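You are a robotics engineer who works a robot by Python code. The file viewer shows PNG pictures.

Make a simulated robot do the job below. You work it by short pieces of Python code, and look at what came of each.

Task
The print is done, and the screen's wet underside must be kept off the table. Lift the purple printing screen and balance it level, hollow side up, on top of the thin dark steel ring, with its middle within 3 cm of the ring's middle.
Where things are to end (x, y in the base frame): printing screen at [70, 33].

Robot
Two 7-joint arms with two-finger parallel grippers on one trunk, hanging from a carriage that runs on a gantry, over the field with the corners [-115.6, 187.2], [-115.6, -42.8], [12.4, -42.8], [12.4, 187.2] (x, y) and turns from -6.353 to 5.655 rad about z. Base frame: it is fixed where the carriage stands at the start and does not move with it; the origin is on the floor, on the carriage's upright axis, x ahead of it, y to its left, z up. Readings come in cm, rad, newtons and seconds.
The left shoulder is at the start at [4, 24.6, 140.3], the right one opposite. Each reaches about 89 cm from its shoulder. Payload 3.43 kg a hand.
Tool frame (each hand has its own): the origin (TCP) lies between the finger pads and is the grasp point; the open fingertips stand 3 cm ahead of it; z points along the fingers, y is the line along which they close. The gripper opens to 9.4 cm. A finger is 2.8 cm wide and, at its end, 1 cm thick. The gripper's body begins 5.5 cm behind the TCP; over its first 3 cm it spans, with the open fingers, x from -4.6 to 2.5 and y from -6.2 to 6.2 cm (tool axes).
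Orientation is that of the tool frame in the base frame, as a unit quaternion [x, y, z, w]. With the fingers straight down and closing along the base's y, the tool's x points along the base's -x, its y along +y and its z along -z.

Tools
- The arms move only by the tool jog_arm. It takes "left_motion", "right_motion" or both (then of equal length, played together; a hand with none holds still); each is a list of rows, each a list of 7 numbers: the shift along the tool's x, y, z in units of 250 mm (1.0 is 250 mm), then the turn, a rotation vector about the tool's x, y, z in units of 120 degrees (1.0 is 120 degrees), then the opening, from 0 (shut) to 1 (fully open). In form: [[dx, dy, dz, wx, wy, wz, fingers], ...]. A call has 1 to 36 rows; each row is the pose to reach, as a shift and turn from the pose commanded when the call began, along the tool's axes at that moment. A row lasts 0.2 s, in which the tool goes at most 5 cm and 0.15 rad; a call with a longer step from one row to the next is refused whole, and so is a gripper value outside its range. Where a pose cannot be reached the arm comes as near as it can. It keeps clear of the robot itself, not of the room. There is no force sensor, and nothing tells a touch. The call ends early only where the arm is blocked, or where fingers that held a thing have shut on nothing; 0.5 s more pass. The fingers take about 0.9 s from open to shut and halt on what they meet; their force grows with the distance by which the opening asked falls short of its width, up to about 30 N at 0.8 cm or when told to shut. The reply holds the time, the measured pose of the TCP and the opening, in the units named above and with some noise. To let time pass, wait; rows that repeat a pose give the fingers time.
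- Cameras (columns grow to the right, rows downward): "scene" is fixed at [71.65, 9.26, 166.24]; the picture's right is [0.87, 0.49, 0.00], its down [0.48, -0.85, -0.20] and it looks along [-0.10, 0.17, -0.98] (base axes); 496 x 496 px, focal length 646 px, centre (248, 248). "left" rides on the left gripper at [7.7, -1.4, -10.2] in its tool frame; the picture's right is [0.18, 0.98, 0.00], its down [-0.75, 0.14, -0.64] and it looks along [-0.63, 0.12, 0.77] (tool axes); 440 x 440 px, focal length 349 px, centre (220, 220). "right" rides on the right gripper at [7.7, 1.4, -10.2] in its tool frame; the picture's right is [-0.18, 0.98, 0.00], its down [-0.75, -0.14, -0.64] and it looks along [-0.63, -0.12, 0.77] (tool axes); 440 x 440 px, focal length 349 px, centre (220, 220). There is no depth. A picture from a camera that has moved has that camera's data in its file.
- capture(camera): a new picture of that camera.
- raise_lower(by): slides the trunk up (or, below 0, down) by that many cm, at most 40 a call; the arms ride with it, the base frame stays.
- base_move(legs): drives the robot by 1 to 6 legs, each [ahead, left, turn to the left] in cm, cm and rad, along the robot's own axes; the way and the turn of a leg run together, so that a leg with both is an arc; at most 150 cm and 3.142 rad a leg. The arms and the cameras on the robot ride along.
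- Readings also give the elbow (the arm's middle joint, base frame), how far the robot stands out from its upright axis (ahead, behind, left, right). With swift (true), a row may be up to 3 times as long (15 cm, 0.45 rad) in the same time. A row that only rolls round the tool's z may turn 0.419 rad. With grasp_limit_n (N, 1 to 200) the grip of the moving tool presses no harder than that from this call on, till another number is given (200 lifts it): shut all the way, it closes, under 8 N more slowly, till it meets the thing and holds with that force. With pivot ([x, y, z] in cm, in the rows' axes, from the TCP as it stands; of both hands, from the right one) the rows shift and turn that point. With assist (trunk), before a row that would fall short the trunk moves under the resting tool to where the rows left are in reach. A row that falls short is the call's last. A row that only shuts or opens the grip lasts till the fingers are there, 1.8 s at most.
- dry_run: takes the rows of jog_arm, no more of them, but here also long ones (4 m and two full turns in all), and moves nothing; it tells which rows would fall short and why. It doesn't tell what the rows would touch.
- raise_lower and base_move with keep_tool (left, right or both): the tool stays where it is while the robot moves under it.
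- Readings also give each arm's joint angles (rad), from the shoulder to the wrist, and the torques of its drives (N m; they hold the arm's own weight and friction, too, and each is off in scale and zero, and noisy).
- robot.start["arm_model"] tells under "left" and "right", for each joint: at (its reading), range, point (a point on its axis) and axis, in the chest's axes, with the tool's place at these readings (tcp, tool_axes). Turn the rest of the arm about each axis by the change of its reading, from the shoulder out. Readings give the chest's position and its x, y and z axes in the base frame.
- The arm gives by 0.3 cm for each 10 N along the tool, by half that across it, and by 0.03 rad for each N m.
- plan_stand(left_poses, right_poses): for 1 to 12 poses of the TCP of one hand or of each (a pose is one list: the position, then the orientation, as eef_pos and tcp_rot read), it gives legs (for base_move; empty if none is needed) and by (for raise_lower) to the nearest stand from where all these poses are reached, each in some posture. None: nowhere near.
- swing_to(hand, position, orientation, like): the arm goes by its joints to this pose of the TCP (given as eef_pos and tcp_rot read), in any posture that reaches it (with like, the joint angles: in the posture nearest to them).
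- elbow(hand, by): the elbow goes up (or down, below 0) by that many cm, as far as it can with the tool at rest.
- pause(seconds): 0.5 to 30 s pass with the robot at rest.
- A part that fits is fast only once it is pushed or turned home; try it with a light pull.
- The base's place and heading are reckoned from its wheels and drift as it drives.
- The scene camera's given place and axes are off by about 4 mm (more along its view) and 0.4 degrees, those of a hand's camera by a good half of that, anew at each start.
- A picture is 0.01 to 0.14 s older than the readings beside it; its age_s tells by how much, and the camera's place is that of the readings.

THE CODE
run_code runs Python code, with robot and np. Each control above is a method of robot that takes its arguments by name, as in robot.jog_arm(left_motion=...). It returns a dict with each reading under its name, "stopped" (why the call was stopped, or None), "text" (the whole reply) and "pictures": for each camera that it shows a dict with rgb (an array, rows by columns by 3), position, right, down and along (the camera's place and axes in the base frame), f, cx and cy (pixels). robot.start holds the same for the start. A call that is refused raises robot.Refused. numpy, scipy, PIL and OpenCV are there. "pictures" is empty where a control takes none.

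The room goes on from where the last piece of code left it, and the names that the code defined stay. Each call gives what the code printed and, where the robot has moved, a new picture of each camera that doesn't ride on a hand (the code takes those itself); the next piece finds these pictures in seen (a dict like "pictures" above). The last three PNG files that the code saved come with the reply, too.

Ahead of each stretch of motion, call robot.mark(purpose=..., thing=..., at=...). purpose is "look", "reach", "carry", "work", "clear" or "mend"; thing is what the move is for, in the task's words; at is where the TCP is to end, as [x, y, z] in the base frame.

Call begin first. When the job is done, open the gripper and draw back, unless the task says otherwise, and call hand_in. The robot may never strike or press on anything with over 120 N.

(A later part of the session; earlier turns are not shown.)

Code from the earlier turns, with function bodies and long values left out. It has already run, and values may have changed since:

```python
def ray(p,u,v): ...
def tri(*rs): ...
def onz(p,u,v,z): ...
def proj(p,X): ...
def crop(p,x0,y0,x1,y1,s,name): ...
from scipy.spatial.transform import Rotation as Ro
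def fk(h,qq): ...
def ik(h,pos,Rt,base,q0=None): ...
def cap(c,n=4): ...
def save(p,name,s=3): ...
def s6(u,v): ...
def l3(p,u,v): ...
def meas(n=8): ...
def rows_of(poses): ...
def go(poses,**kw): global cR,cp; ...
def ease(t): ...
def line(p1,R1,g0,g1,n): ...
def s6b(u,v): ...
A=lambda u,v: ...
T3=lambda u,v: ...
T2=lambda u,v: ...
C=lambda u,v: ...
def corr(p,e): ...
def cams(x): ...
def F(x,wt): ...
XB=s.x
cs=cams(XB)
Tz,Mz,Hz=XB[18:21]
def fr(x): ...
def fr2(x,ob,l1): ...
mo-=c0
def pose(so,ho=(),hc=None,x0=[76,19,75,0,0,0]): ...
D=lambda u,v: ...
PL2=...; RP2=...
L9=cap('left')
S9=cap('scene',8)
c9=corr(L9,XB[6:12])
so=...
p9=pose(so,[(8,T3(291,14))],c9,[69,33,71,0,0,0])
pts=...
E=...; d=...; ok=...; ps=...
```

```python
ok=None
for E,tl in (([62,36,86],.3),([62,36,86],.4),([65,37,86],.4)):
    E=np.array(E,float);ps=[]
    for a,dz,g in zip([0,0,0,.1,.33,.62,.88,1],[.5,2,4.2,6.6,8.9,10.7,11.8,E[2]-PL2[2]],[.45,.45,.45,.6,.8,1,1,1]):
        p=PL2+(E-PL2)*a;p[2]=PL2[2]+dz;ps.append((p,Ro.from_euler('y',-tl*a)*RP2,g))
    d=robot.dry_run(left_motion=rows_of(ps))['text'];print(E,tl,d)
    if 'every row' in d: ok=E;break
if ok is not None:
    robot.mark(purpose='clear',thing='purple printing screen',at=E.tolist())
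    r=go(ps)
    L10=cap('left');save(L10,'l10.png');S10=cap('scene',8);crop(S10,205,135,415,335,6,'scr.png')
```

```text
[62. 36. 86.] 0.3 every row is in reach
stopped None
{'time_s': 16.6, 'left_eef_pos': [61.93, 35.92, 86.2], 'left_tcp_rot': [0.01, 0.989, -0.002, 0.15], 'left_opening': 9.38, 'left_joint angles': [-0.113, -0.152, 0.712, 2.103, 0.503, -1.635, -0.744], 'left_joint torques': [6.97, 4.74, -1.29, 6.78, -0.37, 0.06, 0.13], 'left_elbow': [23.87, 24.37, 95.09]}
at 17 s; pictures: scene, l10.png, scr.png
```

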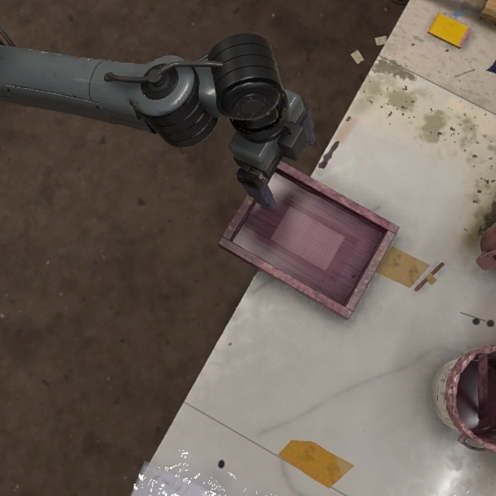

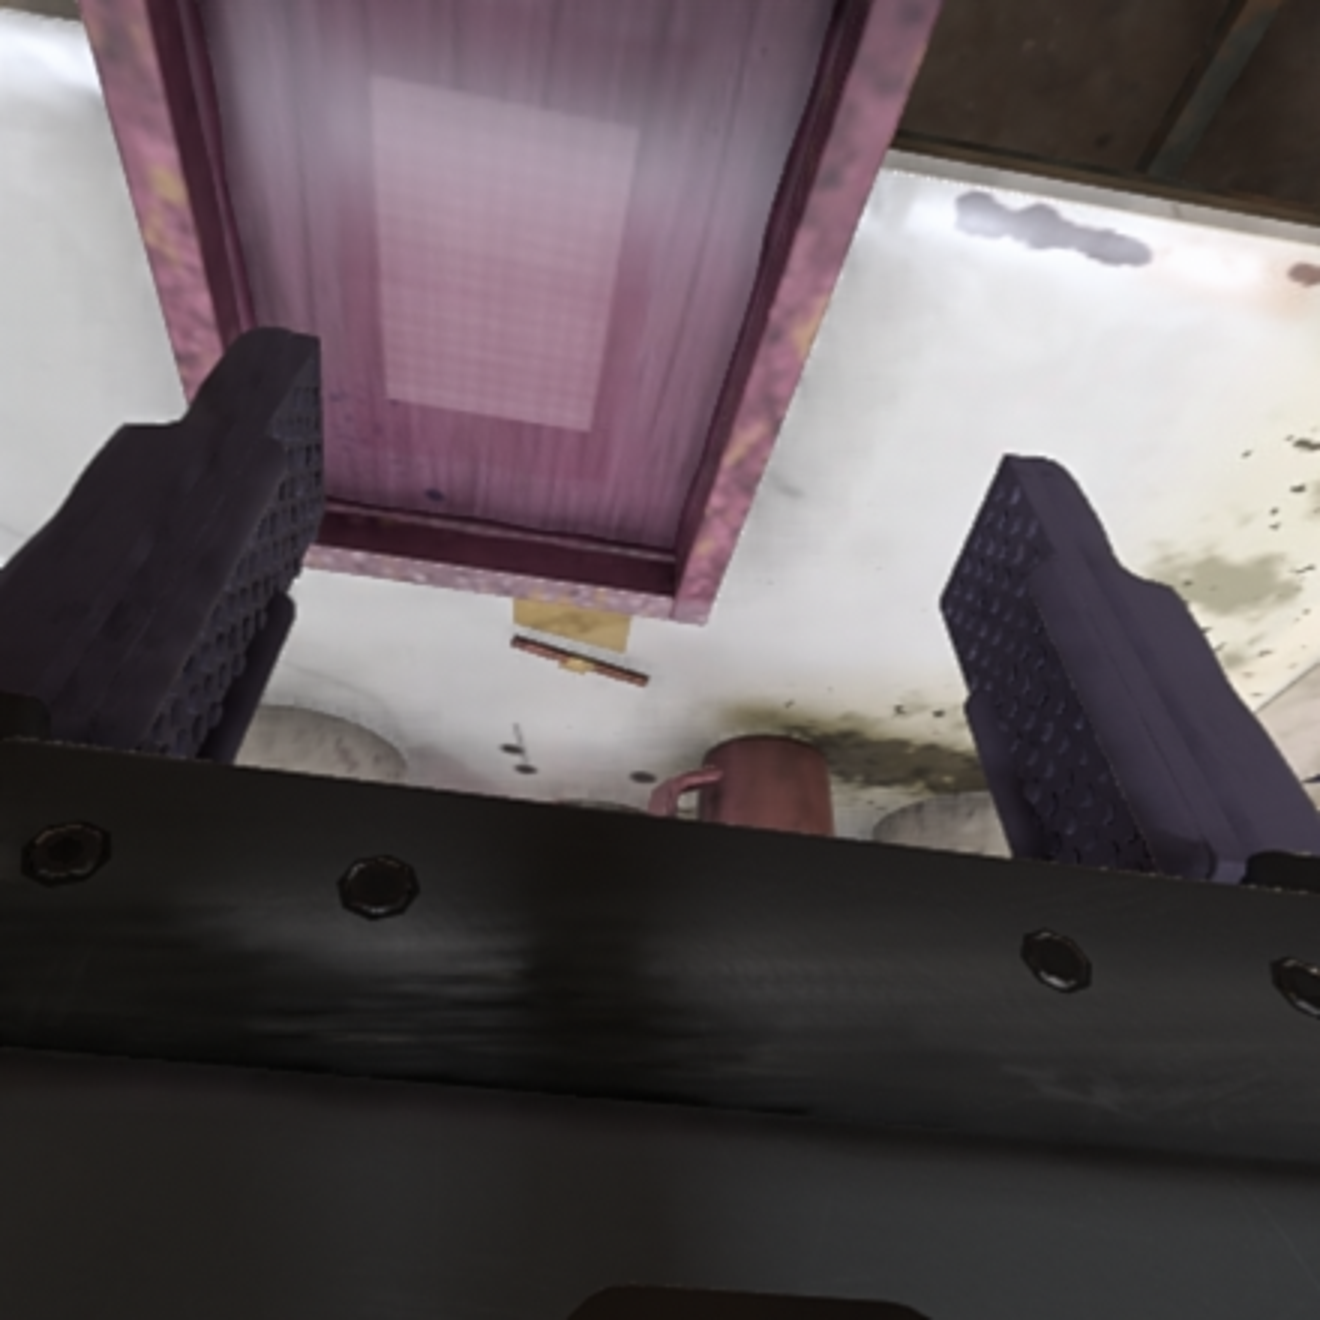

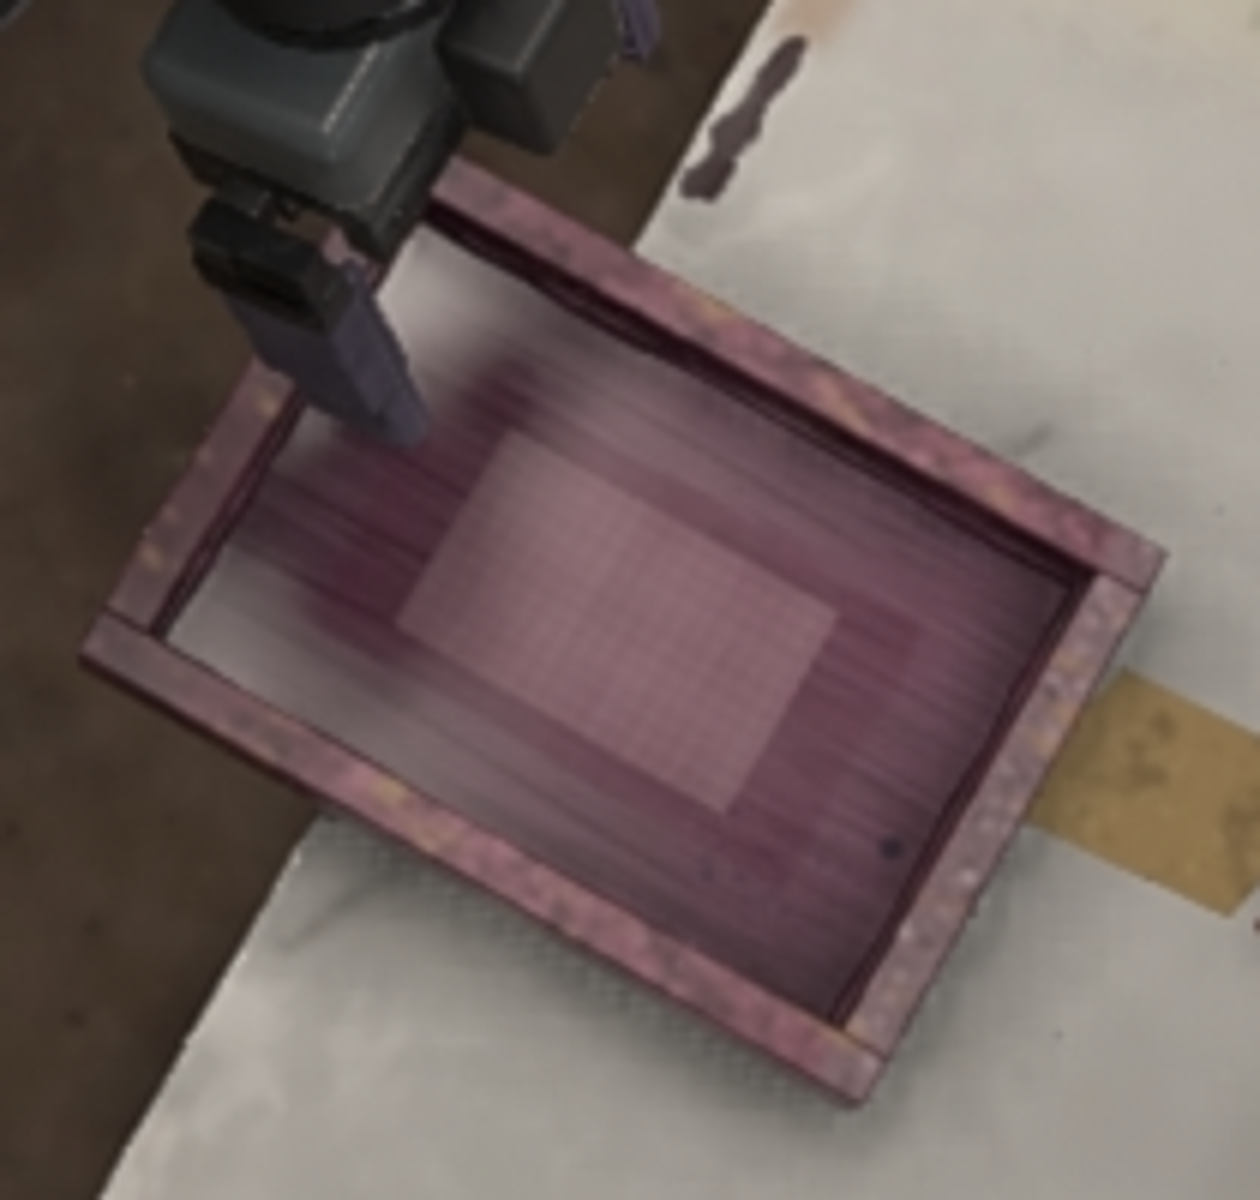

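```python
c10=corr(L10,XB[6:12])
ho=[(1,T3(707,625)),(5,T3(675,596)),(8,T3(638,127)),(9,T3(590,432)),(10,T3(386,397)),(11,T3(371,74)),(12,T3(435,494))]
pf=pose(so,ho,c10,[69,33,71,0,0,0]);print(pf,'above table',pf[0][2]-Tz,'off ring',np.linalg.norm(pf[0][:2]-[69.67,32.98]))
sd=dict(so)
for i,uv in ho:print(i,tri(ray(cs['S'],*sd[i]),ray(c10,*uv))[0][2]-mo[i,2]-Tz)
```

```text
(array([69.58, 32.17, 70.87]), array([-0.16,  0.46, -1.1 ]), np.float64(0.20425688536106326)) above table 1.1073626568571626 off ring 0.8182744980612751
1 0.9537883797370483
5 0.9624492487697154
8 1.2339895982091207
9 1.179579986377135
10 1.0853322836294836
11 1.1906825208387914
12 1.0499410695635873
at 17 s; pictures: none, as the robot has not moved
```

Request:
hand_in()

```text
Handed in.
```

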